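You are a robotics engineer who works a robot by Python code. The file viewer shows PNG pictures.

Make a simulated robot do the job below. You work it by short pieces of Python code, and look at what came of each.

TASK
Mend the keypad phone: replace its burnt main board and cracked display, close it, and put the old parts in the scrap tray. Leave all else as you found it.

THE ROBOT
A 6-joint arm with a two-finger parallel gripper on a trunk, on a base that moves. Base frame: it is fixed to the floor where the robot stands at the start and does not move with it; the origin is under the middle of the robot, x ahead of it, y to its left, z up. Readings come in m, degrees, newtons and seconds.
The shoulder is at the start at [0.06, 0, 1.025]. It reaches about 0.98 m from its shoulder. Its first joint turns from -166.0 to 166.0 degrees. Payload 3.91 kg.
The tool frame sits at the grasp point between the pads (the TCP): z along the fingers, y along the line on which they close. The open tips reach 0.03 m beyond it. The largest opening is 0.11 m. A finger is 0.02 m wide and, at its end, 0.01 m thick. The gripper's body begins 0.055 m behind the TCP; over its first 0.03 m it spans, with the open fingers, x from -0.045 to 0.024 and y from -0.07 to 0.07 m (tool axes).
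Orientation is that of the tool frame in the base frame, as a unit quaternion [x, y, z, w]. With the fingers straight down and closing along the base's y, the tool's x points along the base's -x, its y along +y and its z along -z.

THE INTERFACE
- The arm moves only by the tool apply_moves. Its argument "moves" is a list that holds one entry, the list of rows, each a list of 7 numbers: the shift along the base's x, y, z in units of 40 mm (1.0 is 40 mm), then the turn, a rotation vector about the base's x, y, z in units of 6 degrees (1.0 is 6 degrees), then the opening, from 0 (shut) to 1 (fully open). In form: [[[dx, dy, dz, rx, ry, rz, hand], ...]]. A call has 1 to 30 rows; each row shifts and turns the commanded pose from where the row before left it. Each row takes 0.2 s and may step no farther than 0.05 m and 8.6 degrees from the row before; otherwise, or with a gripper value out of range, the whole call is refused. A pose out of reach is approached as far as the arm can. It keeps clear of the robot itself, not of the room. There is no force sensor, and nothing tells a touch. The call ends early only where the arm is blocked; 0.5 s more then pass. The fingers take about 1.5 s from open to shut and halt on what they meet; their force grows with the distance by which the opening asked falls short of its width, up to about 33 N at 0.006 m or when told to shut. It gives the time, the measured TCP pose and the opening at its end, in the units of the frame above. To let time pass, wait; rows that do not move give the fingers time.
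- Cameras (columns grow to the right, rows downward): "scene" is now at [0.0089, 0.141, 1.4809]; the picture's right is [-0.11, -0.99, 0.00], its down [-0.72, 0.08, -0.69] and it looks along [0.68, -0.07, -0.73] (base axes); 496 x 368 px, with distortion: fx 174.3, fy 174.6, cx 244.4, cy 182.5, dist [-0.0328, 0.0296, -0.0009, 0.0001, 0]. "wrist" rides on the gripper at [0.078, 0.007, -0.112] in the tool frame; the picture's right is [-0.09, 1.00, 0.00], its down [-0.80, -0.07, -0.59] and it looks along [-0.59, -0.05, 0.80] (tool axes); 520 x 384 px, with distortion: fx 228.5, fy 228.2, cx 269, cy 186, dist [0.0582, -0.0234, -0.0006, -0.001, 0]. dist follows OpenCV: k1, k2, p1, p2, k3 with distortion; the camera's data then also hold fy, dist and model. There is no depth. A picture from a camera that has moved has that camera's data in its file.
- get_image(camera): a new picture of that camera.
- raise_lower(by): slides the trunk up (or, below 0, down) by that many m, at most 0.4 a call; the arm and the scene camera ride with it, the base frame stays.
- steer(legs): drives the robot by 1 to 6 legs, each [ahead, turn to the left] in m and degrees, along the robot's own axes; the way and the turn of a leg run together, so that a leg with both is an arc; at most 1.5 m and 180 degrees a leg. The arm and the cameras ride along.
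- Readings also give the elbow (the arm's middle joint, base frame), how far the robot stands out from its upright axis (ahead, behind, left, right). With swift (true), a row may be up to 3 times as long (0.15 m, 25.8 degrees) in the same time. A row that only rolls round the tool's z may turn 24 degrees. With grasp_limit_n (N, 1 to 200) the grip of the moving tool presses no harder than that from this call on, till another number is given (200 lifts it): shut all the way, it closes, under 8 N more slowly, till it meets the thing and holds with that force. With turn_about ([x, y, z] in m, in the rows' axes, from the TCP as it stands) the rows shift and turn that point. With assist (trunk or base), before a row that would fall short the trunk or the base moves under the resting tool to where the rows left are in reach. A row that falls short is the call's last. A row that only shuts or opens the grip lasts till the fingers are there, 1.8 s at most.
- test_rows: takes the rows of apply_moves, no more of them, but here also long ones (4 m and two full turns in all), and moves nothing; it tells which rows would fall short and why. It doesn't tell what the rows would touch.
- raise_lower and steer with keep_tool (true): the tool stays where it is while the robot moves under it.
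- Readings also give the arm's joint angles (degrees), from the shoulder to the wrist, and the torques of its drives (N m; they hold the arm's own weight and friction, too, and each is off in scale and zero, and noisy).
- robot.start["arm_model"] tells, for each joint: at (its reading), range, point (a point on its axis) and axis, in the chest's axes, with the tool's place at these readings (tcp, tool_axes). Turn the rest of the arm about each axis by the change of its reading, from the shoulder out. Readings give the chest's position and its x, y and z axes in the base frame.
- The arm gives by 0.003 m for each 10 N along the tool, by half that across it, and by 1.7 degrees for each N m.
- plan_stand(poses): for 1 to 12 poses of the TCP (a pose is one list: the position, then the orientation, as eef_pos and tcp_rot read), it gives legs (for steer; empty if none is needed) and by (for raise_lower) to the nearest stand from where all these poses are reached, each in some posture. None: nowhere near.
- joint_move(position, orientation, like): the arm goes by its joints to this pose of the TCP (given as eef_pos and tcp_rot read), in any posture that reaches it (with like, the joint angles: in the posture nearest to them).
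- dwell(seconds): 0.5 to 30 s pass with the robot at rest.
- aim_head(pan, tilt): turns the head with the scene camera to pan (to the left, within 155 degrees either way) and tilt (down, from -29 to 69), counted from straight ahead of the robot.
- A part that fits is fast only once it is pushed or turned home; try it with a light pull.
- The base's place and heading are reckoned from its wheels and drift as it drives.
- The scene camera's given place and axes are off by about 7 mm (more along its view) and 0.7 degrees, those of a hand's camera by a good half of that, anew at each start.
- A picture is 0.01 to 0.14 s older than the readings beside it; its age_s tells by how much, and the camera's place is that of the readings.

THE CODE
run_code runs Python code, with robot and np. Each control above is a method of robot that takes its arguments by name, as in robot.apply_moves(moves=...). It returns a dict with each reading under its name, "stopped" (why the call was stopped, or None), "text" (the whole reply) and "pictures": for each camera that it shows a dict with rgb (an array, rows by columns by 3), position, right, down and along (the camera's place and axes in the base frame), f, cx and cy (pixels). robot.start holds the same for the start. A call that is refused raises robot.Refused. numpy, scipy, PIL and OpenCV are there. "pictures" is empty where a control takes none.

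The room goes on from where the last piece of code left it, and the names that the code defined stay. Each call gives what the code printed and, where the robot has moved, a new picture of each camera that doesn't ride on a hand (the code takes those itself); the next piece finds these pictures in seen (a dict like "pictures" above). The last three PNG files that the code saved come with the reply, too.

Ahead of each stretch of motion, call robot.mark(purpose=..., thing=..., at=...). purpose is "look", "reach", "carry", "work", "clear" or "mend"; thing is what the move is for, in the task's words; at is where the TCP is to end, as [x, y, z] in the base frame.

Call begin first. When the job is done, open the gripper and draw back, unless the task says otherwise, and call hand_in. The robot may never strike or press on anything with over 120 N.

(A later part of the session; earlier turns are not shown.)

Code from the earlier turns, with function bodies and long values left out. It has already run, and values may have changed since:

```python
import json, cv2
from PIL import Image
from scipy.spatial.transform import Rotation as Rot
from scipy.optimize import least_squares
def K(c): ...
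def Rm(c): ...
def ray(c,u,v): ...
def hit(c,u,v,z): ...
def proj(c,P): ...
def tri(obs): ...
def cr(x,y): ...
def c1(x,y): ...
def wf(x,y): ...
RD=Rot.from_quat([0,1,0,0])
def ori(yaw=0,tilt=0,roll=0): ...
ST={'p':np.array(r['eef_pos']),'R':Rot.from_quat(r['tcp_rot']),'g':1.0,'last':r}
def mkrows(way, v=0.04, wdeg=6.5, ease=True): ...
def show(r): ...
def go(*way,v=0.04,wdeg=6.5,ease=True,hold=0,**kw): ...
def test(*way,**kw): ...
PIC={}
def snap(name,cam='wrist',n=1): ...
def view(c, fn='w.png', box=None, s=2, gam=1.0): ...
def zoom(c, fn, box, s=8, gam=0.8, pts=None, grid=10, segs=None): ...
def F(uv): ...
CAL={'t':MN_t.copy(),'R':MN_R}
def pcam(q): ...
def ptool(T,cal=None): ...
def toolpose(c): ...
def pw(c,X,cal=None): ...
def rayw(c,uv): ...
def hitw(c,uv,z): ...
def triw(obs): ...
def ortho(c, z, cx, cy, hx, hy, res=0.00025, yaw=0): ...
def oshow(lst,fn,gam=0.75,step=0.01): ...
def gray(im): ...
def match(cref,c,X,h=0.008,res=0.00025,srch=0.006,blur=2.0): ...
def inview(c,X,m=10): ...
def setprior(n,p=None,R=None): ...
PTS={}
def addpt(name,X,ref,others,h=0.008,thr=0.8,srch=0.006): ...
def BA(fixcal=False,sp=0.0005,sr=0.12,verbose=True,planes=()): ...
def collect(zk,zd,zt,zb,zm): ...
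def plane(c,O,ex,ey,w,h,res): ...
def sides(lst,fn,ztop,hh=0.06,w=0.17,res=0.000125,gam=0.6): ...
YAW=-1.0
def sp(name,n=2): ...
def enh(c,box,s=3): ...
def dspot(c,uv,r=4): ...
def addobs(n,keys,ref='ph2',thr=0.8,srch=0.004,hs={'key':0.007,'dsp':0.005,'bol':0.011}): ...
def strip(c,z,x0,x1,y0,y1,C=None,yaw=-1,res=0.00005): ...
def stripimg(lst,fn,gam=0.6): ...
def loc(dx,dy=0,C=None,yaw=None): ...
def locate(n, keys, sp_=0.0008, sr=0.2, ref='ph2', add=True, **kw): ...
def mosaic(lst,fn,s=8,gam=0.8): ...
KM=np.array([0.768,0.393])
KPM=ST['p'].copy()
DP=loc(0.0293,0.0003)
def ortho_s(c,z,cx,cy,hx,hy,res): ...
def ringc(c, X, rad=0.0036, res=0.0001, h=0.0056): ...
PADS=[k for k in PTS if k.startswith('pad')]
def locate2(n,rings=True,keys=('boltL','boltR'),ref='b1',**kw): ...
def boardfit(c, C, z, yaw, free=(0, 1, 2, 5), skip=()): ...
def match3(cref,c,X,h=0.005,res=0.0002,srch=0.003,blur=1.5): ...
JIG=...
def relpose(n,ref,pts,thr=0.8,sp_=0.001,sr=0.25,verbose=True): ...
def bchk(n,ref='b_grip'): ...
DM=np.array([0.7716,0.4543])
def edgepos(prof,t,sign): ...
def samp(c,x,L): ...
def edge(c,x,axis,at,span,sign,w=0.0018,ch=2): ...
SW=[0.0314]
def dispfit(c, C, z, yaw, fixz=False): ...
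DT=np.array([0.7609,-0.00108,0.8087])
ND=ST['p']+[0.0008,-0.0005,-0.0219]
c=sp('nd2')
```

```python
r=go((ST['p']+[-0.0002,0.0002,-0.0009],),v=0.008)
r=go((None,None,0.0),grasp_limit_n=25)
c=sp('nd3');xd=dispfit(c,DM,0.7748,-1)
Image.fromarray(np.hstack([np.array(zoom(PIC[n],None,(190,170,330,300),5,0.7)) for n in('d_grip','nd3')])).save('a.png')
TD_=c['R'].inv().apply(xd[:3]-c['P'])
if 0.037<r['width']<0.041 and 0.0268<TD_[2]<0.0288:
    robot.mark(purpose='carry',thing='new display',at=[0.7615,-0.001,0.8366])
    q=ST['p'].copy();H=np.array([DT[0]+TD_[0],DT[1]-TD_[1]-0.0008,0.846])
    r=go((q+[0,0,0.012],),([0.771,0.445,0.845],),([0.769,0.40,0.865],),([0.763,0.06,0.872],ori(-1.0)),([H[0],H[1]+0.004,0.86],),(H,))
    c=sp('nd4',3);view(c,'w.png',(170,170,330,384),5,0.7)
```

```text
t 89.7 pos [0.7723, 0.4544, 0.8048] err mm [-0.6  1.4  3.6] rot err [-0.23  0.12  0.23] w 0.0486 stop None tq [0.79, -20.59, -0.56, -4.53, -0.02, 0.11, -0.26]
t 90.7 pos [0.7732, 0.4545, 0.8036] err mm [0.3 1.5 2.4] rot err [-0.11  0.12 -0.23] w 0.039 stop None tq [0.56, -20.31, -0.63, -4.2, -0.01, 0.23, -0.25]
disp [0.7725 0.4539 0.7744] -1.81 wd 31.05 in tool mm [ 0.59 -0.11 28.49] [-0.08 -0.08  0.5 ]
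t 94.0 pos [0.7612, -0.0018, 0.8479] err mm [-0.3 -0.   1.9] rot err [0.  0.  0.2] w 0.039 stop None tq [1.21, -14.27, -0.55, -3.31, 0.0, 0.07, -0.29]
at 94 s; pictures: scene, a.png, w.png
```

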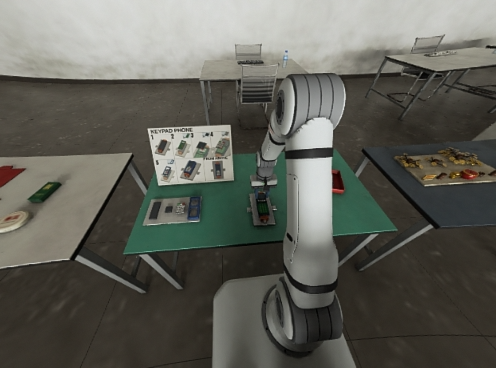

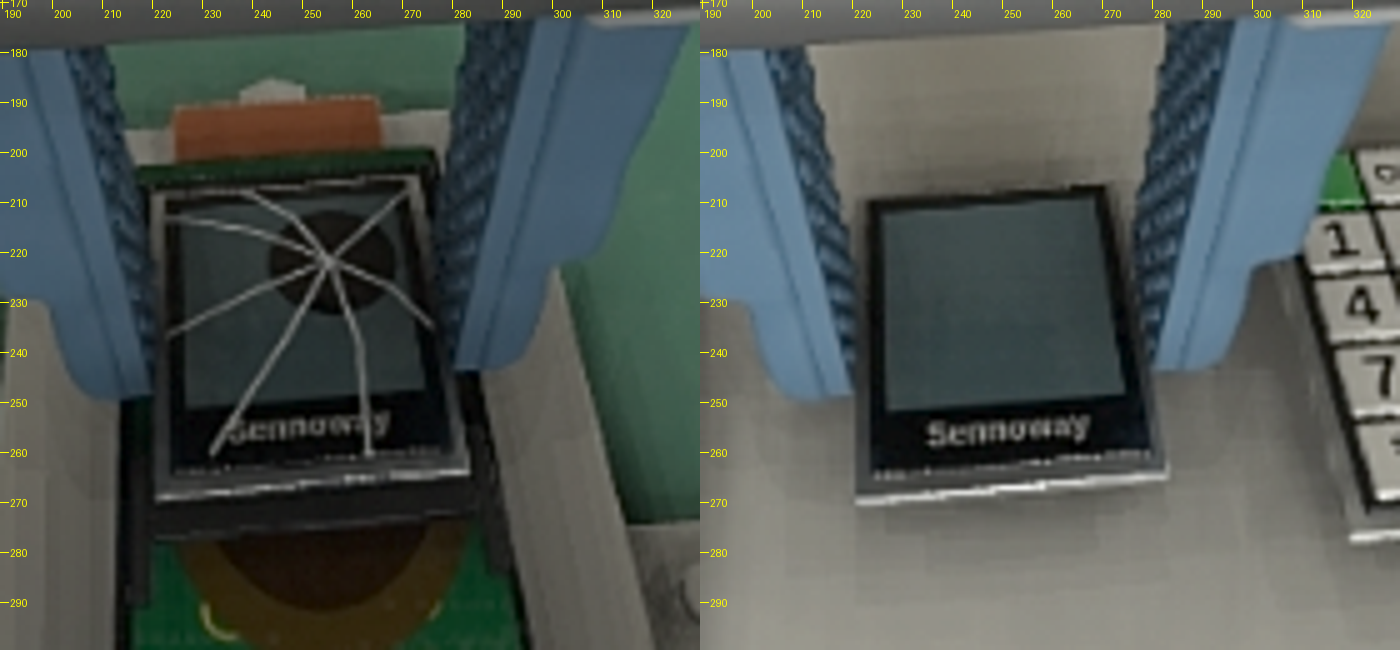

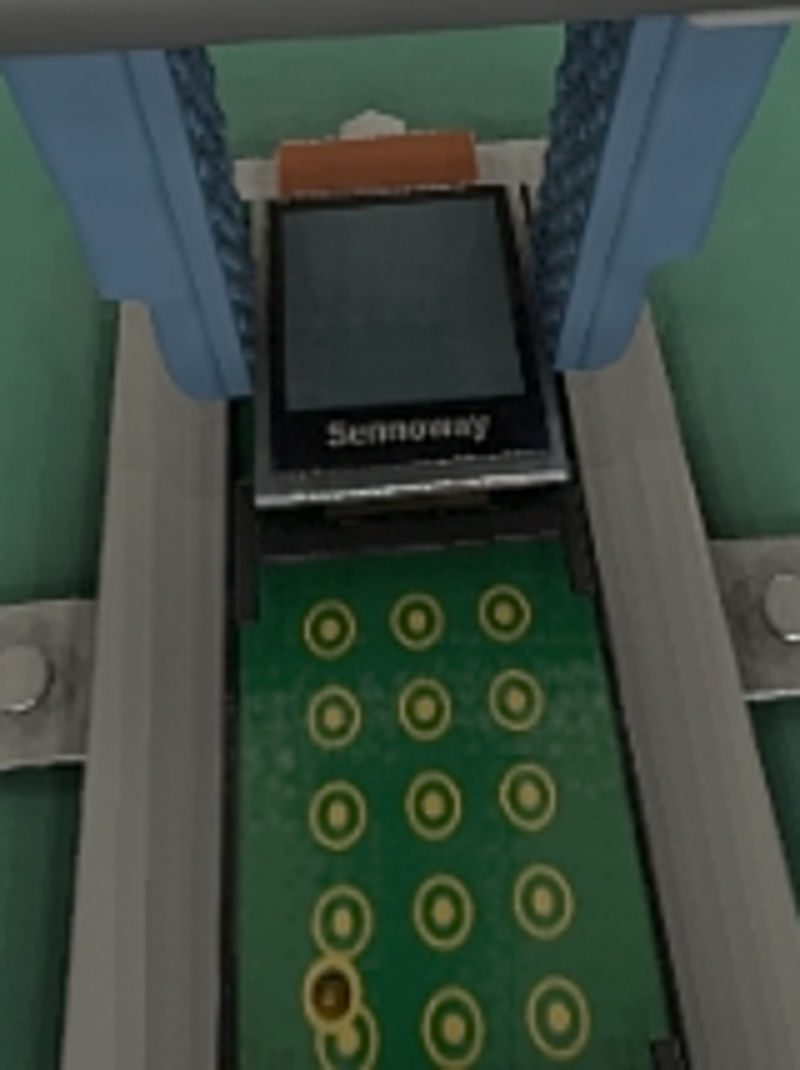

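```python
JIG2={k:v for k,v in JIG.items() if k[:2]!='or'}
JIG2.update({'ofL':(np.r_[loc(0.0755,0.0170),0.7955],0.003),'ofR':(np.r_[loc(0.0755,-0.0165),0.7955],0.003)})
def pose_mix(n,ref,pts,rings=True,thr=0.8):
    c=PIC[n];toolpose(c)
    for it in range(2):
        X=[];U=[];used=[]
        for k,(P,h) in pts.items():
            if inview(c,P,6) and inview(PIC[ref],P,6):
                uv,sc=match3(PIC[ref],c,P,h)
                if sc>thr:X.append(P);U.append(uv);used.append(k)
        if rings:
            for k in PADS:
                if inview(c,PTS[k],12):
                    uv,sc=ringc(c,PTS[k])
                    if sc>0.55:X.append(PTS[k]);U.append(uv);used.append('p')
        X=np.array(X);U=np.array(U)
        f=lambda x:np.r_[x[:3]/0.001,x[3:]/np.radians(0.25),((ptool((Rot.from_rotvec(x[3:])*c['R0']).inv().apply(X-c['P0']-x[:3]))-U)/0.15).ravel()]
        s=least_squares(f,np.zeros(6),x_scale=1e-3,loss='soft_l1');c['P']=c['P0']+s.x[:3];c['R']=Rot.from_rotvec(s.x[3:])*c['R0']
    tip=c['P']+c['R'].apply([0,0,0.03])
    print(n,' '.join(used),'tip',tip,'vs cmd mm',np.round((tip+[0,0,.03]-c['cmd'])*1e3,2),'rot',np.round(np.degrees((c['R']*ori(YAW).inv()).as_rotvec()),2),'rms',round(float(np.sqrt((s.fun[6:]**2).mean())*.15),2))
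def dchk(n):
    pose_mix(n,'d_grip',JIG2);c=PIC[n];P=c['P']+c['R'].apply(TD_);x=dispfit(c,P[:2],P[2],-1,True);x2=dispfit(c,P[:2],P[2],-1,False)
    print('   off target mm',np.round((x[:3]-DT)*1e3,2),'yaw',np.round(np.degrees(x[5])+0.9,2));return x
x=dchk('nd4')
```

```text
nd4 tLa tLb tRa tRb bL bR ofL p p p p p p p p tip [ 0.7609 -0.0015  0.8171] vs cmd mm [-0.62  0.32  1.11] rot [0.22 0.07 0.2 ] rms 0.08
disp [ 0.7603 -0.0015  0.8186] -1.39 wd 31.02 in tool mm [ 0.55 -0.09 28.49] [ 0.22 -0.08  0.6 ]
disp [ 0.7604 -0.0015  0.8185] -1.4 wd 31.05 in tool mm [ 0.49 -0.09 28.64] [ 0.22 -0.08  0.6 ]
   off target mm [-0.58 -0.46  9.93] yaw -0.49
at 94 s; pictures: none, as the robot has not moved
```

```python
r=go((ST['p']+[0.0005,0.0003,-0.0062],ori(-0.9)),v=0.004)
c=sp('nd5',3);x=dchk('nd5')
```

```text
t 94.8 pos [0.7601, -0.0002, 0.8407] err mm [-1.9  1.3  0.9] rot err [ 0.    0.11 -0.02] w 0.039 stop None tq [0.55, -14.58, -0.38, -3.06, 0.0, 0.14, -0.29]
nd5 tLa tLb tRa tRb bL bR ofL p p p p p p p p tip [ 0.7616 -0.0005  0.8113] vs cmd mm [-0.38  0.94  1.47] rot [0.22 0.09 0.2 ] rms 0.1
disp [ 0.7611 -0.0006  0.8128] -1.44 wd 31.01 in tool mm [ 0.55 -0.1  28.49] [ 0.22 -0.09  0.64]
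disp [ 0.7611 -0.0006  0.8126] -1.43 wd 31.05 in tool mm [ 0.47 -0.1  28.66] [ 0.22 -0.09  0.64]
   off target mm [0.16 0.45 4.08] yaw -0.54
at 95 s; pictures: scene
```

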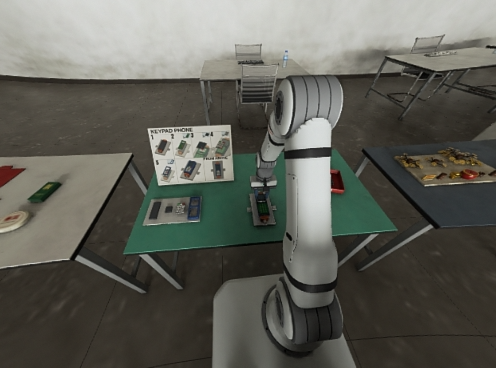

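```python
robot.mark(purpose='work',thing='new display',at=[0.7615,-0.001,0.837])
r=go((ST['p']+[0,-0.0002,-0.0045],ori(-0.7)),v=0.002)
c=sp('nd6',3);x=dchk('nd6')
Image.fromarray(np.hstack([np.array(zoom(PIC[n],None,(190,170,330,330),5,0.6)) for n in('d_grip','nd6')])).save('w.png')
```

```text
t 95.7 pos [0.7611, -0.0002, 0.8399] err mm [-0.9  1.5  4.6] rot err [ 0.    0.   -0.22] w 0.039 stop None tq [0.73, -13.06, -0.7, -2.56, -0.19, 0.14, -0.25]
nd6 tLa tLb tRa tRb bL bR ofL p p p p p p p p tip [ 0.7619 -0.0013  0.8091] vs cmd mm [-0.14  0.33  3.83] rot [-0.03 -0.1   0.14] rms 0.09
disp [ 0.7613 -0.0014  0.8106] -1.31 wd 31.0 in tool mm [ 0.55 -0.1  28.49] [-0.03  0.1   0.45]
disp [ 0.7614 -0.0014  0.8104] -1.32 wd 31.05 in tool mm [ 0.46 -0.11 28.7 ] [-0.03  0.1   0.46]
   off target mm [ 0.4  -0.35  1.94] yaw -0.41
at 96 s; pictures: scene, w.png
```

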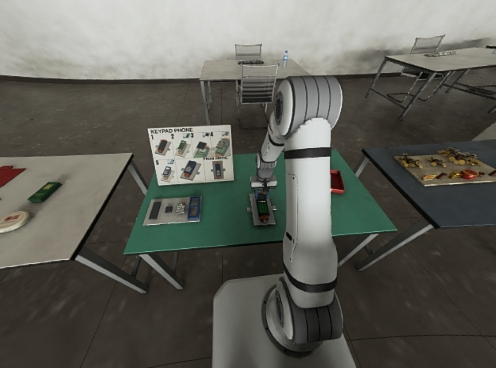

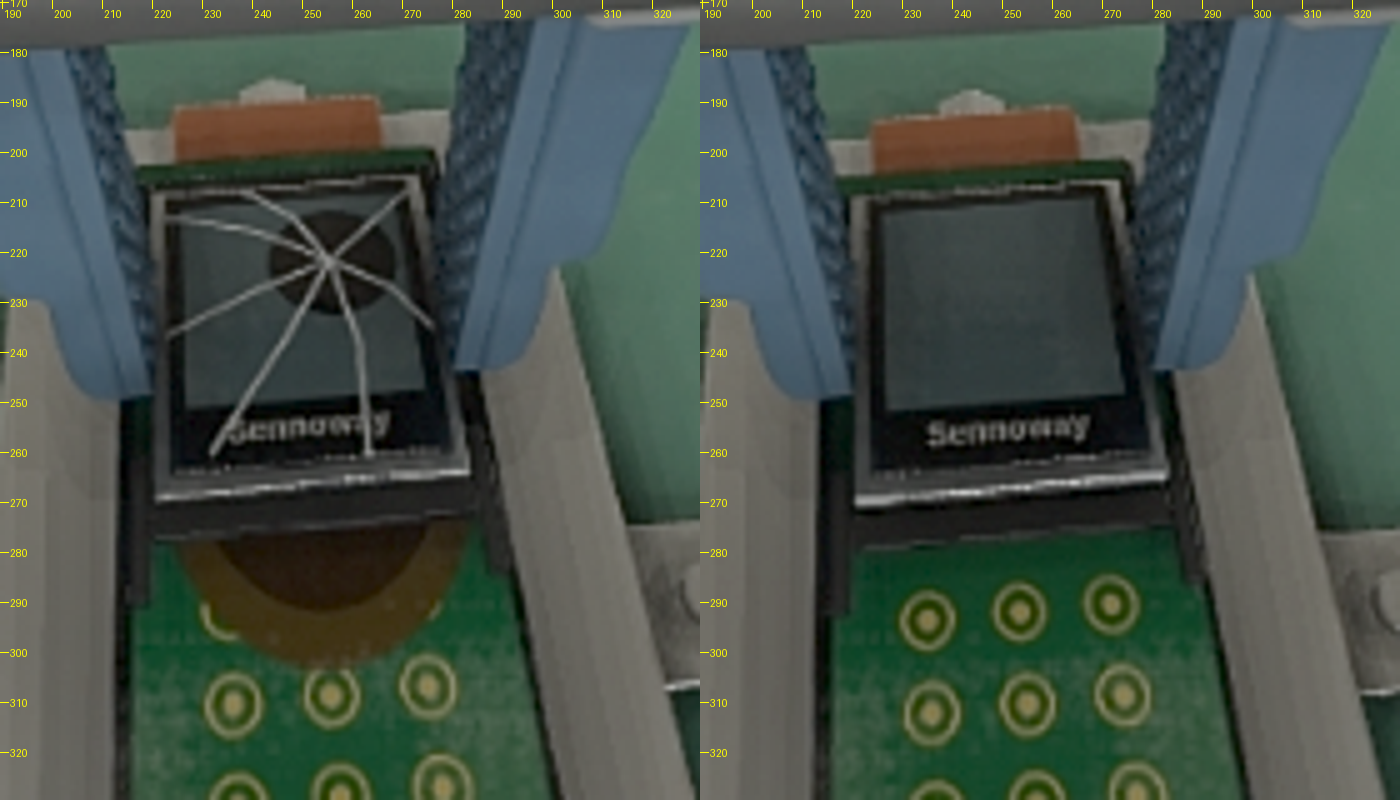

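```python
r=go((ST['p']+[-0.0004,0.0002,0.0020],ori(-0.55)),v=0.004)
c=sp('nd7',3);x=dchk('nd7')
```

```text
t 96.2 pos [0.7611, -0.0001, 0.84] err mm [-0.5  1.4  2.7] rot err [0.   0.   0.09] w 0.039 stop None tq [0.51, -14.55, -0.59, -2.8, -0.13, -0.04, -0.27]
nd7 tLa tLb tRa tRb bL bR ofL p p p p p p p p tip [ 0.7618 -0.0013  0.8091] vs cmd mm [0.2  0.2  1.84] rot [-0.1  -0.05  0.24] rms 0.11
disp [ 0.7612 -0.0014  0.8107] -1.22 wd 31.0 in tool mm [ 0.56 -0.09 28.49] [-0.1   0.05  0.46]
disp [ 0.7613 -0.0014  0.8104] -1.22 wd 31.05 in tool mm [ 0.47 -0.1  28.7 ] [-0.1   0.05  0.46]
   off target mm [ 0.33 -0.28  1.96] yaw -0.32
at 96 s; pictures: scene
```

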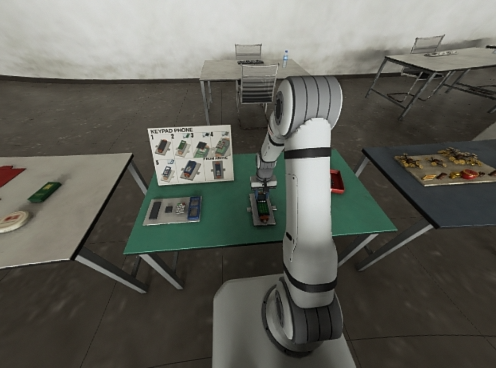

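```python
r=go((ST['p']+[-0.0003,0.0003,0.0007],),v=0.004)
c=sp('nd8',3);x=dchk('nd8')
```

```text
t 96.6 pos [0.761, -0.0007, 0.8407] err mm [-0.3  0.5  2.7] rot err [0.   0.   0.21] w 0.039 stop None tq [0.92, -15.06, -0.48, -2.81, 0.0, 0.29, -0.3]
nd8 tLa tLb tRa tRb bL bR ofL p p p p p p p p tip [ 0.761  -0.0011  0.8095] vs cmd mm [-0.24  0.08  1.5 ] rot [-0.1  -0.16  0.58] rms 0.1
disp [ 0.7605 -0.0012  0.811 ] -0.89 wd 31.04 in tool mm [ 0.56 -0.1  28.49] [-0.1   0.16  0.47]
disp [ 0.7605 -0.0012  0.811 ] -0.89 wd 31.05 in tool mm [ 0.54 -0.1  28.54] [-0.1   0.16  0.47]
   off target mm [-0.42 -0.1   2.31] yaw 0.01
at 97 s; pictures: scene
```

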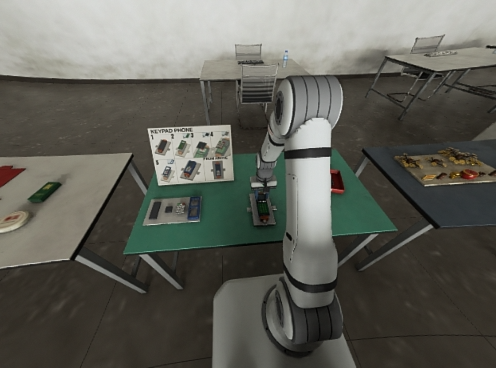

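```python
r=go((ST['p']+[0.0001,0.0,-0.0033],),v=0.002)
c=sp('nd9',3);x=dchk('nd9')
```

```text
t 97.2 pos [0.7626, -0.0004, 0.8381] err mm [1.2 0.8 3.4] rot err [0.   0.   0.21] w 0.039 stop None tq [0.18, -13.66, -0.62, -2.52, -0.1, 0.28, -0.29]
nd9 tLa tLb tRa tRb bL bR ofL p p p p p p p p tip [ 0.7613 -0.0011  0.8075] vs cmd mm [-0.05  0.03  2.79] rot [-0.07  0.06  0.56] rms 0.12
disp [ 0.7609 -0.0013  0.809 ] -1.05 wd 31.05 in tool mm [ 0.49 -0.12 28.49] [-0.07 -0.06  0.61]
disp [ 0.7609 -0.0013  0.809 ] -1.04 wd 31.05 in tool mm [ 0.47 -0.12 28.53] [-0.07 -0.06  0.6 ]
   off target mm [-0.05 -0.17  0.31] yaw -0.15
at 97 s; pictures: scene
```

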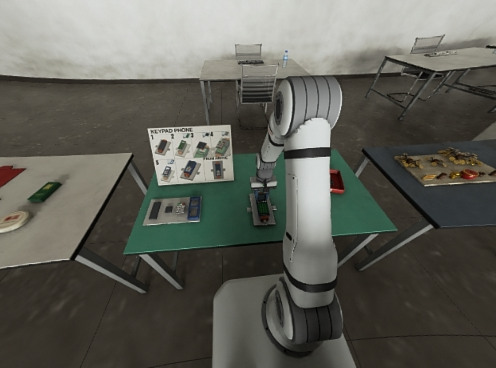

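```python
Z0=ST['p'].copy()
r=go((Z0+[0,0,-0.0048],),v=0.002,hold=1)
c=sp('nd10',3);x=dchk('nd10')
r=go((Z0+[0,0,0.0022],),v=0.003)
c=sp('nd11',3);x=dchk('nd11')
```

```text
t 98.3 pos [0.7601, -0.0014, 0.8352] err mm [-1.3 -0.2  5.3] rot err [-0.11  0.    0.21] w 0.039 stop None tq [-0.41, -11.1, -0.49, -1.42, 0.29, -0.11, -0.28]
nd10 tLa tLb tRa tRb bL bR ofL p p p p p p p p tip [ 0.7614 -0.0008  0.8061] vs cmd mm [0.05 0.37 6.16] rot [-0.19 -0.07  0.62] rms 0.09
disp [ 0.7613 -0.001   0.8076] -0.78 wd 31.25 in tool mm [ 0.16 -0.19 28.49] [-0.19  0.08  0.4 ]
disp [ 0.7609 -0.0009  0.8084] -0.78 wd 31.05 in tool mm [ 0.53 -0.15 27.62] [-0.19  0.08  0.4 ]
   off target mm [ 0.38  0.1  -1.12] yaw 0.12
t 99.4 pos [0.7617, -0.0008, 0.8369] err mm [ 0.3  0.4 -0. ] rot err [0.   0.11 0.21] w 0.039 stop None tq [0.51, -15.1, -0.65, -2.64, 0.04, 0.19, -0.27]
nd11 tLa tLb tRa tRb bL bR ofL p p p p p p p p tip [ 0.7614 -0.0008  0.8078] vs cmd mm [0.03 0.32 0.9 ] rot [0.05 0.12 0.57] rms 0.11
disp [ 0.7613 -0.001   0.8093] -0.96 wd 31.24 in tool mm [ 0.12 -0.17 28.49] [ 0.05 -0.12  0.53]
disp [ 0.7609 -0.001   0.8102] -0.95 wd 31.05 in tool mm [ 0.5  -0.13 27.62] [ 0.05 -0.12  0.52]
   off target mm [0.41 0.06 0.61] yaw -0.06
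at 99 s; pictures: scene
```

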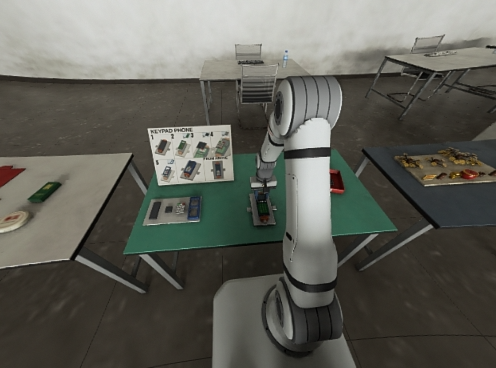

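```python
for n in('d2','d_grip','d_up','t1'):
    c=PIC[n];toolpose(c);P=c['P']+c['R'].apply([0.0005,-0.0001,0.0274]);print(n,end=' ');dispfit(c,P[:2],P[2],-1 if n!='t1' else -19,False)
def shift(a,b,box):
    ga=gray(np.ascontiguousarray(PIC[a]['rgb'][::-1,::-1]));gb=gray(np.ascontiguousarray(PIC[b]['rgb'][::-1,::-1]))
    T=cv2.GaussianBlur(ga,(0,0),0.7)[box[1]:box[3],box[0]:box[2]];W=np.array([[1,0,box[0]],[0,1,box[1]]],np.float32)
    cc,W=cv2.findTransformECC(T,cv2.GaussianBlur(gb,(0,0),0.7),W,cv2.MOTION_TRANSLATION,(3,100,1e-6),None,1)
    return np.round(W[:,2]-box[:2],2),round(cc,2)
print('display',shift('d_grip','d_up',(230,212,272,258)))
print('keypad',shift('kp_grip','kp_up',(226,213,270,266)))
print('board',shift('b_grip','b_up',(226,248,280,296)),shift('b_grip','b_up',(244,180,266,194)))
print('new display',shift('nd9','nd10',(230,245,272,260)),shift('nd4','nd9',(230,245,272,260)))
Image.fromarray(np.hstack([np.array(zoom(PIC[n],None,(190,170,330,300),5,0.6)) for n in('d_grip','nd10')])).save('w.png')
A=[np.array(zoom(PIC['card0'],None,b,12,1.0,grid=0)) for b in((190,210,225,245),(275,215,310,250),(360,210,395,245),(80,349,115,384))]
Image.fromarray(np.hstack(A)).save('a.png')
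```

```text
d2 disp [ 0.7608 -0.001   0.8088] -0.8 wd 31.05 in tool mm [ 0.32  0.06 27.68] [-0.01  0.27 -0.15]
d_grip disp [ 0.7611 -0.0011  0.8086] -1.04 wd 31.05 in tool mm [ 0.48 -0.14 27.45] [0.01 0.05 0.16]
d_up disp [ 0.7613 -0.0011  0.8219] -1.12 wd 31.05 in tool mm [ 0.52 -0.15 27.41] [-0.03  0.07  0.22]
t1 disp [ 0.871  -0.4112  0.8225] -19.14 wd 31.05 in tool mm [ 0.58 -0.14 27.29] [-0.06  0.16  0.23]
display (array([0.  , 0.01]), 1.0)
keypad (array([-0.01,  0.03]), 0.99)
board (array([0.  , 0.01]), 1.0) (array([0.04, 0.04]), 0.99)
new display (array([ 0.05, -0.57]), 0.99) (array([ 0.02, -0.1 ]), 1.0)
at 99 s; pictures: w.png, a.png
```

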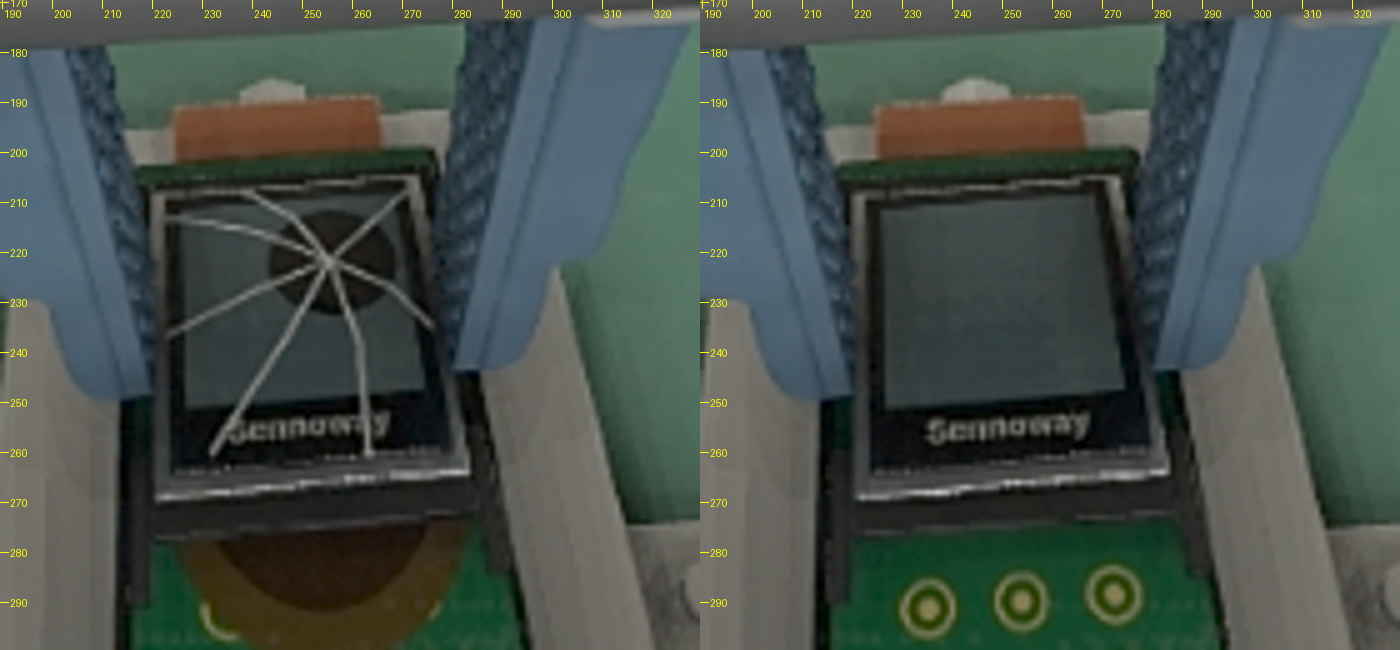

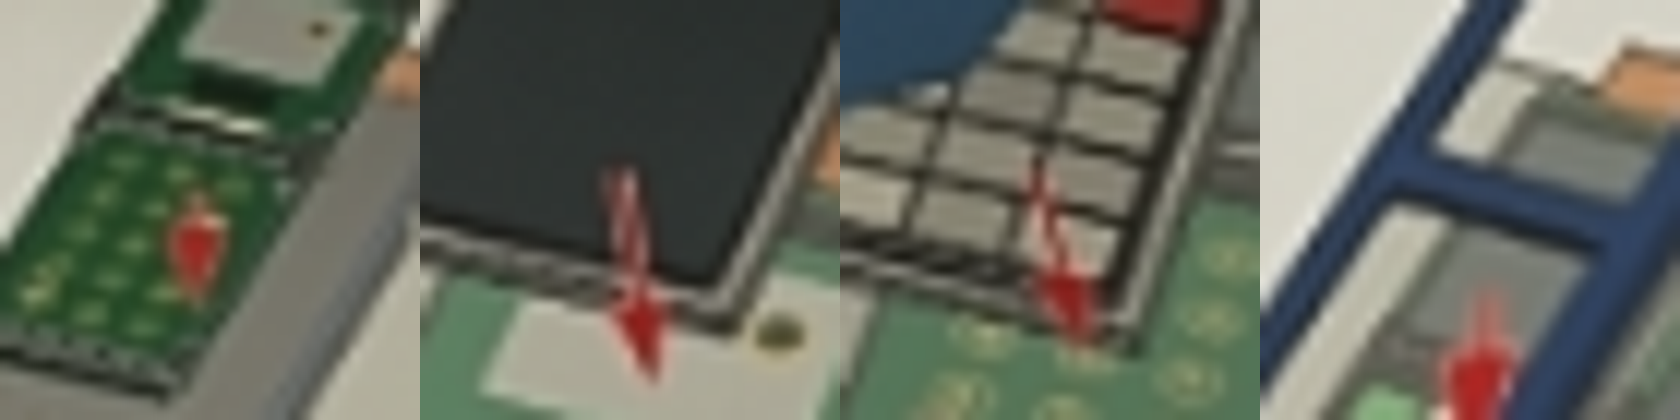

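```python
r=go((Z0+[0,0,-0.0002],),v=0.003)
robot.mark(purpose='clear',thing='new display',at=[Z0[0],Z0[1],0.86])
r=go((None,None,0.42))
r=go(([Z0[0],Z0[1],0.845],),([Z0[0]-0.002,Z0[1]+0.002,0.859],),v=0.02)
c=sp('nd12',3);pose_mix('nd12','d1',JIG2);x=dispfit(c,DT[:2],DT[2],-0.9);print(np.round((x[:3]-DT)*1e3,2))
Image.fromarray(np.hstack([np.array(zoom(PIC[n],None,(190,170,330,330),5,0.6)) for n in('d1','nd12')])).save('w.png')
KREF=PIC['kp_grip'];KT=np.array([PTS[k] for k in PTS if k.startswith('key')]);KC=KT.mean(0);print(KC)
def keyfit(c,C,z,yaw,ref='kp_grip',fixz=False):
    # pose of the keypad (origin: middle of the key face) from its 8 key crossings
    x=np.array([C[0],C[1],z,0,0,np.radians(yaw)]);xr=np.r_[KC,0,0,np.radians(-0.87)];M=Rot.from_rotvec(xr[3:]).inv().apply(KT-KC)
    def patch(cc,xx,m,h,res=0.0002):
        a=np.arange(h,-h-1e-9,-res);A,B=np.meshgrid(a,a,indexing='ij')
        return cv2.GaussianBlur(np.log(samp(cc,xx,np.dstack([A+m[0],B+m[1],0*A])).mean(2).clip(0)+10),(0,0),2.0)
    for it in range(3):
        U=[];MM=[]
        for m in M:
            mm=cv2.matchTemplate(patch(c,x,m,0.010),patch(PIC[ref],xr,m,0.007),cv2.TM_CCOEFF_NORMED);i,j=np.unravel_index(mm.argmax(),mm.shape)
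            if mm[i,j]<0.7 or not(0<i<mm.shape[0]-1 and 0<j<mm.shape[1]-1):continue
            di=.5*(mm[i-1,j]-mm[i+1,j])/(mm[i-1,j]-2*mm[i,j]+mm[i+1,j]);dj=.5*(mm[i,j-1]-mm[i,j+1])/(mm[i,j-1]-2*mm[i,j]+mm[i,j+1]);n=(mm.shape[0]-1)/2
            U.append(pw(c,x[:3]+Rot.from_rotvec(x[3:]).apply(m+[-(i+di-n)*0.0002,-(j+dj-n)*0.0002,0]))[0]);MM.append(m)
        fr=[0,1,5] if fixz else [0,1,2,5]
        def f(y):
            xx=x.copy();xx[fr]=y;return (pw(c,xx[:3]+Rot.from_rotvec(xx[3:]).apply(np.array(MM)))-np.array(U)).ravel()
        s=least_squares(f,x[fr],x_scale=1e-3);x[fr]=s.x
    T=c['R'].inv().apply(x[:3]-c['P']);Rr=np.degrees((c['R'].inv()*Rot.from_rotvec(x[3:])*RD).as_rotvec())
    print(len(U),'keypad',x[:3],np.round(np.degrees(x[5]),2),'rms',np.round(np.sqrt((s.fun**2).mean()),2),'in tool mm',np.round(T*1e3,2),np.round(Rr,2));return x
xk=keyfit(PIC['kp_grip'],KC,KC[2],-0.87)
for n in('kp_m2','kp_m3','kp_m4'): xk=keyfit(PIC[n],KM,0.776,-1)
```

```text
t 99.8 pos [0.7619, 0.0001, 0.8376] err mm [0.5 1.3 3.1] rot err [0.   0.   0.21] w 0.039 stop None tq [0.59, -14.31, -0.44, -3.11, -0.05, 0.03, -0.28]
t 100.4 pos [0.762, 0.0001, 0.8373] err mm [0.6 1.3 2.8] rot err [0.   0.   0.21] w 0.0459 stop None tq [0.62, -14.66, -0.55, -2.95, 0.0, 0.21, -0.29]
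t 101.2 pos [0.7591, 0.002, 0.86] err mm [-0.3  1.2  1. ] rot err [0.   0.   0.21] w 0.0459 stop None tq [0.41, -13.86, -0.39, -2.99, -0.07, 0.22, -0.25]
nd12 tLa tLb tRa tRb bL bR ofL ofR p p p p p p p p p p tip [0.7592 0.002  0.8308] vs cmd mm [-0.22  1.14  1.76] rot [-0.    0.61  0.49] rms 0.12
disp [ 0.7614 -0.0012  0.8077] -0.6 wd 31.05 in tool mm [-2.53 -3.12 53.06] [-0.01 -0.61  0.09]
[ 0.53 -0.1  -1.03]
[ 0.7037 -0.0005  0.8101]
8 keypad [ 0.7037 -0.0005  0.8101] -0.88 rms 0.01 in tool mm [ 0.53 -0.55 26.41] [-0.2   0.23 -0.14]
8 keypad [0.7681 0.3928 0.7761] -0.82 rms 0.03 in tool mm [ 0.54 -0.53 26.52] [-0.02  0.11 -0.14]
8 keypad [0.7673 0.3934 0.7758] -0.88 rms 0.03 in tool mm [ 0.4  -0.55 26.29] [ 0.    0.12 -0.07]
8 keypad [0.767  0.3933 0.7752] -0.91 rms 0.03 in tool mm [ 1.54  2.19 62.46] [-0.03  0.1  -0.09]
at 101 s; pictures: scene, w.png
```

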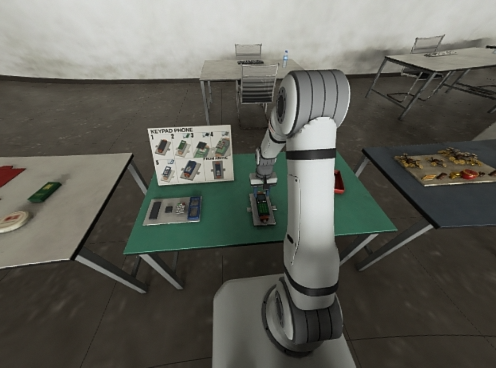

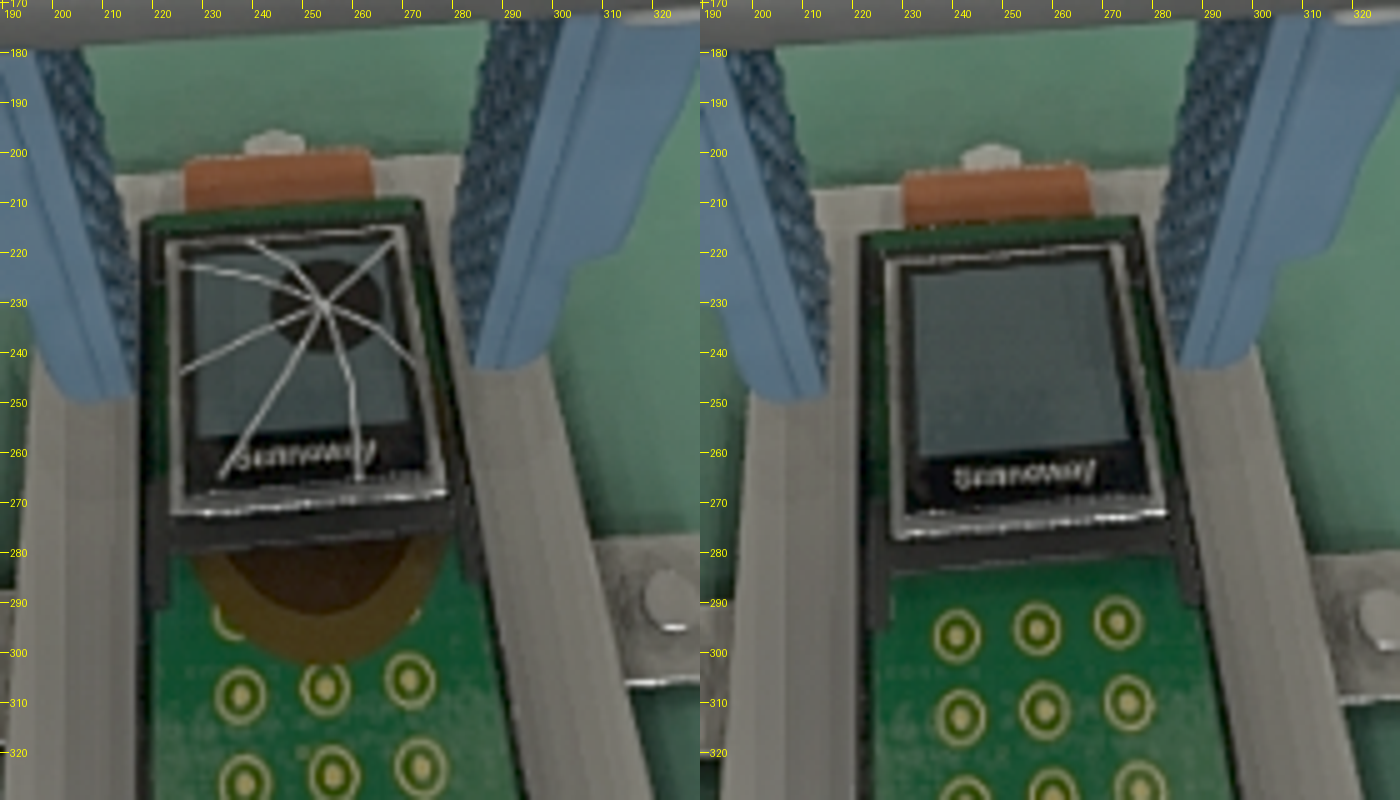

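```python
robot.mark(purpose='reach',thing='keypad of the phone',at=[*KPM])
r=go(([0.759,0.045,0.872],ori(-0.9)),([0.767,0.35,0.856],ori(-1),0.43),([KPM[0],KPM[1]-0.004,0.836],),([KPM[0],KPM[1]-0.0008,0.818],))
c=sp('k1',3);xk=keyfit(c,KM,0.776,-1);T=c['R'].inv().apply(xk[:3]-c['P'])
d=np.array([0.00053-T[0],T[1]+0.00055,-(T[2]-0.0268)]);print(d)
r=go((ST['p']+d*[1,0.7,1],),v=0.006)
c=sp('k2',3);xk=keyfit(c,KM,0.776,-1);view(c,'w.png',(170,170,330,330),6,0.7)
```

```text
t 104.2 pos [0.7677, 0.3916, 0.8188] err mm [-0.3 -0.6  0.8] rot err [ 0.    0.   -0.03] w 0.047 stop None tq [0.91, -20.11, -0.36, -3.75, 0.06, 0.07, -0.31]
8 keypad [0.7673 0.393  0.7755] -0.89 rms 0.04 in tool mm [ 0.34  1.09 43.48] [ 0.   -0.04 -0.12]
[ 0.0002  0.0016 -0.0167]
t 105.3 pos [0.7675, 0.3937, 0.8029] err mm [-0.7  0.4  1.6] rot err [ 0.    0.   -0.03] w 0.047 stop None tq [0.42, -19.93, -0.54, -3.99, -0.02, 0.02, -0.25]
8 keypad [0.7673 0.3935 0.7756] -0.92 rms 0.03 in tool mm [ 0.86 -0.17 27.05] [-0.01 -0.03 -0.08]
at 105 s; pictures: scene, w.png
```

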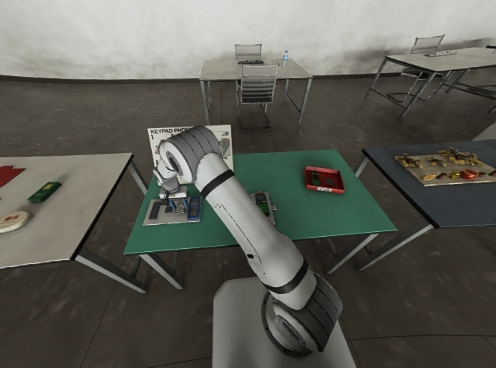

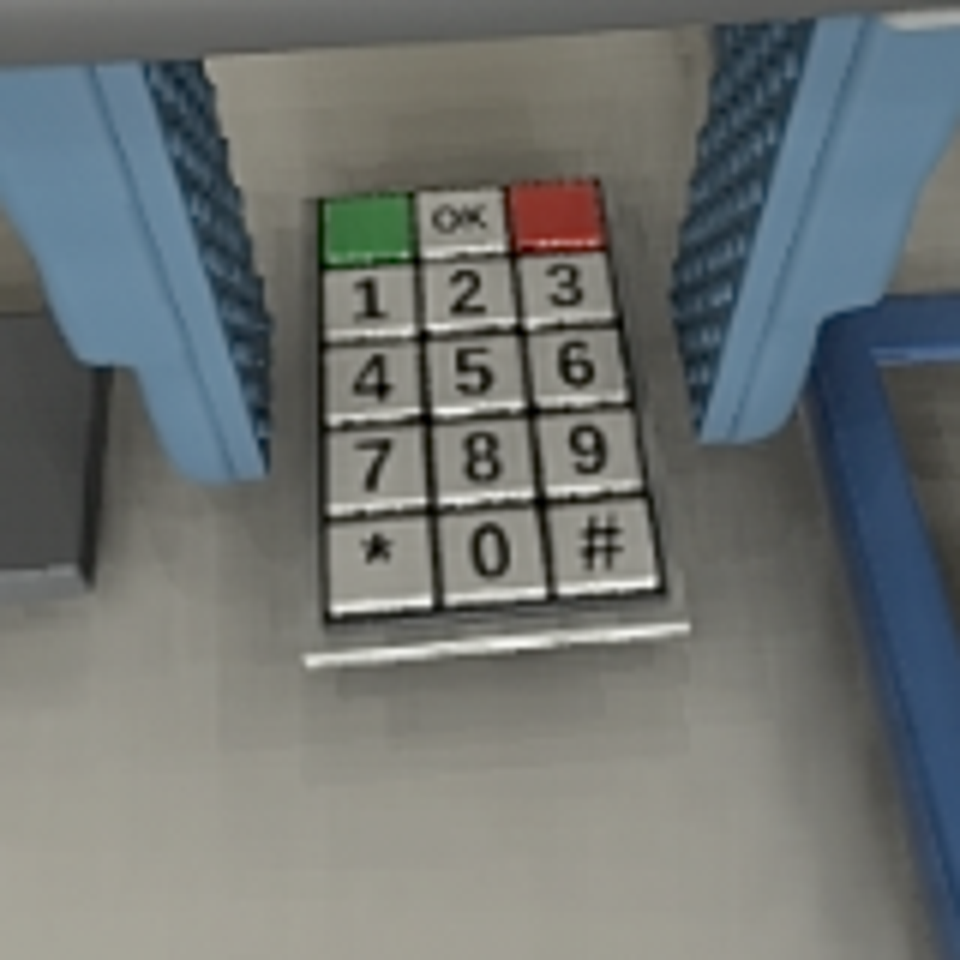

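```python
r=go((None,None,0.0),grasp_limit_n=22)
c=sp('k3',3);xk=keyfit(c,KM,0.776,-1);TK_=c['R'].inv().apply(xk[:3]-c['P'])
def kchk(n,ref='kp_grip'):
    pose_mix(n,ref,JIG,rings=False);c=PIC[n];P=c['P']+c['R'].apply(TK_);x=keyfit(c,P[:2],P[2],-1)
    print('   off target mm',np.round((x[:3]-KC)*1e3,2),'yaw',np.round(np.degrees(x[5])+0.8,2));return x
if 0.037<r['width']<0.041:
    robot.mark(purpose='carry',thing='keypad of the phone',at=[0.7045,0.0,0.837])
    q=ST['p'].copy();H=np.array([KC[0]+TK_[0]+0.0002,KC[1]-TK_[1]-0.0004,0.8435])
    r=go((q+[0,0,0.012],),([0.767,0.385,0.845],),([0.76,0.34,0.865],),([0.712,0.06,0.872],ori(-1.0)),([H[0],H[1]+0.004,0.858],),(H,))
    c=sp('k4',3);view(c,'w.png',(150,170,350,350),5,0.7);x=kchk('k4')
```

```text
t 106.4 pos [0.7676, 0.3933, 0.8034] err mm [-0.6 -0.   2.1] rot err [0.   0.   0.08] w 0.039 stop None tq [0.24, -20.29, -0.49, -3.57, -0.08, 0.07, -0.21]
8 keypad [0.7669 0.3932 0.7765] -0.82 rms 0.02 in tool mm [ 1.16 -0.49 26.24] [-0.02 -0.04 -0.13]
t 109.5 pos [0.7042, -0.0004, 0.8452] err mm [-0.9 -0.   1.7] rot err [0.   0.   0.08] w 0.039 stop None tq [-0.06, -12.99, -0.65, -2.35, -0.07, 0.14, -0.23]
k4 orL orR tLa tLb tRa tRb bL bR tip [ 0.7041 -0.      0.8148] vs cmd mm [-0.99  0.34  1.34] rot [ 0.    0.05 -0.02] rms 0.15
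8 keypad [ 0.703  -0.0005  0.8187] -0.88 rms 0.02 in tool mm [ 1.06 -0.51 26.17] [ 0.   -0.05 -0.14]
   off target mm [-0.71 -0.06  8.6 ] yaw -0.08
at 110 s; pictures: scene, w.png
```

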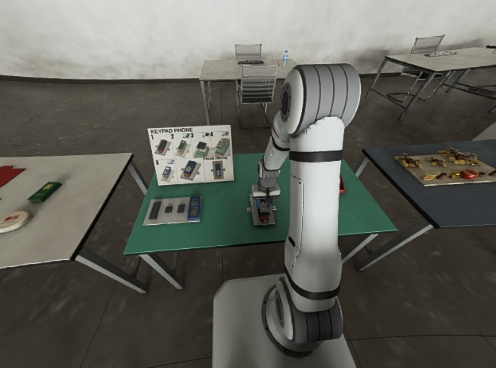

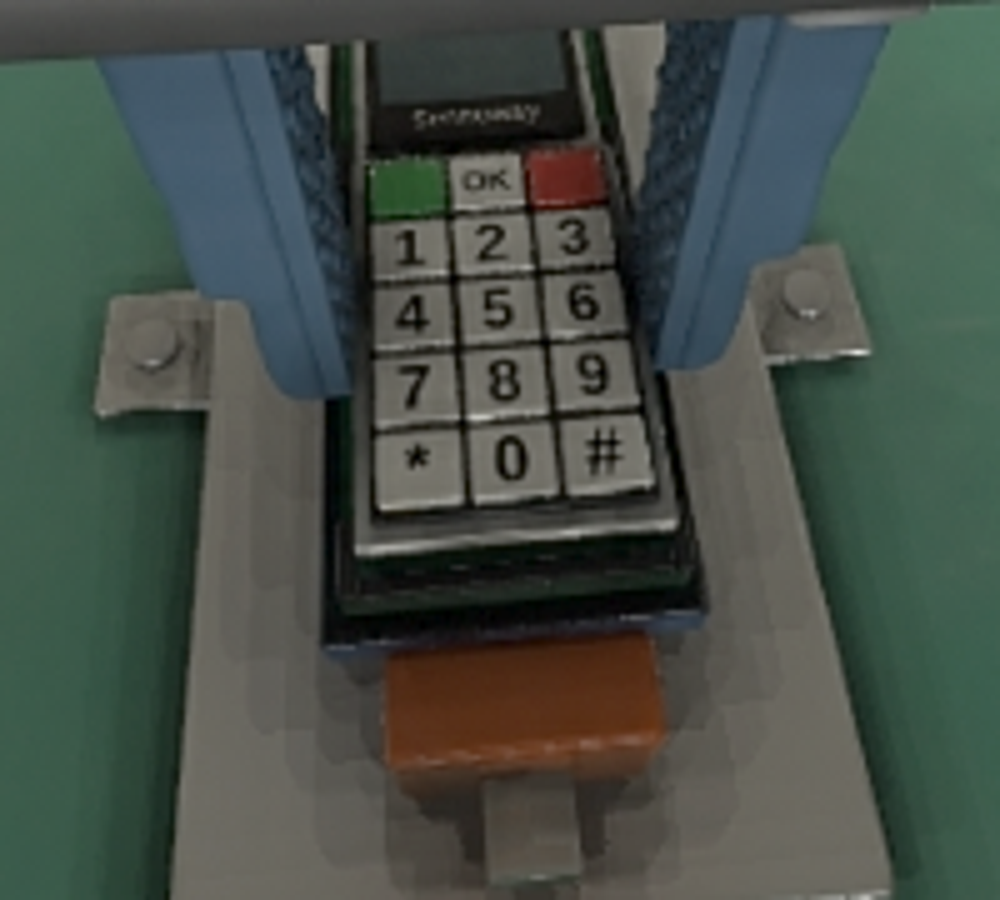

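```python
r=go((ST['p']+[0.0006,0.0,-0.0057],),v=0.004)
c=sp('k5',3);x=kchk('k5')
```

```text
t 110.4 pos [0.7063, -0.0001, 0.839] err mm [0.6 0.3 1.2] rot err [0.   0.   0.08] w 0.039 stop None tq [0.18, -12.97, -0.45, -2.59, -0.04, 0.06, -0.25]
k5 orL orR tLa tLb tRa tRb bL tip [0.7052 0.0002 0.8093] vs cmd mm [-0.46  0.53  1.54] rot [ 0.04  0.09 -0.13] rms 0.14
8 keypad [ 0.7042 -0.0003  0.813 ] -0.98 rms 0.02 in tool mm [ 0.97 -0.52 26.34] [ 0.04 -0.09 -0.15]
   off target mm [0.52 0.12 2.94] yaw -0.18
at 110 s; pictures: scene
```

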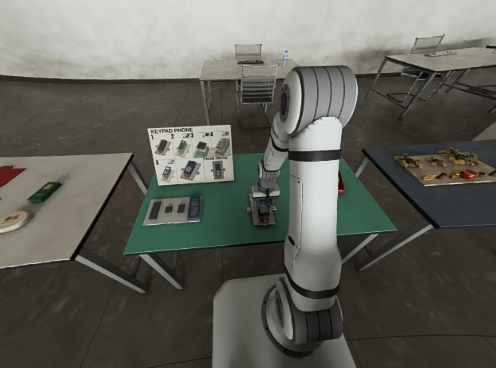

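```python
robot.mark(purpose='work',thing='keypad of the phone',at=[0.7047,0.0,0.8362])
r=go((ST['p']+[-0.0004,0.0,-0.0004],ori(-0.9)),(ST['p']+[-0.0004,0.0,-0.0034],),v=0.0012,ease=False)
c=sp('k6',3);x=kchk('k6')
Image.fromarray(np.hstack([np.array(zoom(PIC[n],None,(190,170,330,330),5,0.6)) for n in('kp_grip','k6')])).save('w.png')
```

```text
t 111.3 pos [0.7059, 0.0003, 0.8359] err mm [0.6 0.7 1.5] rot err [ 0.    0.   -0.02] w 0.039 stop None tq [0.53, -12.07, -0.59, -2.15, 0.0, -0.09, -0.29]
k6 orL orR tLa tLb tRa tRb bL bR tip [0.7045 0.0003 0.8064] vs cmd mm [-0.79  0.7   2.02] rot [-0.02 -0.   -0.01] rms 0.13
8 keypad [ 0.7035 -0.0002  0.8102] -0.89 rms 0.02 in tool mm [ 1.   -0.52 26.22] [-0.02  0.   -0.12]
   off target mm [-0.24  0.29  0.13] yaw -0.09
at 111 s; pictures: scene, w.png
```

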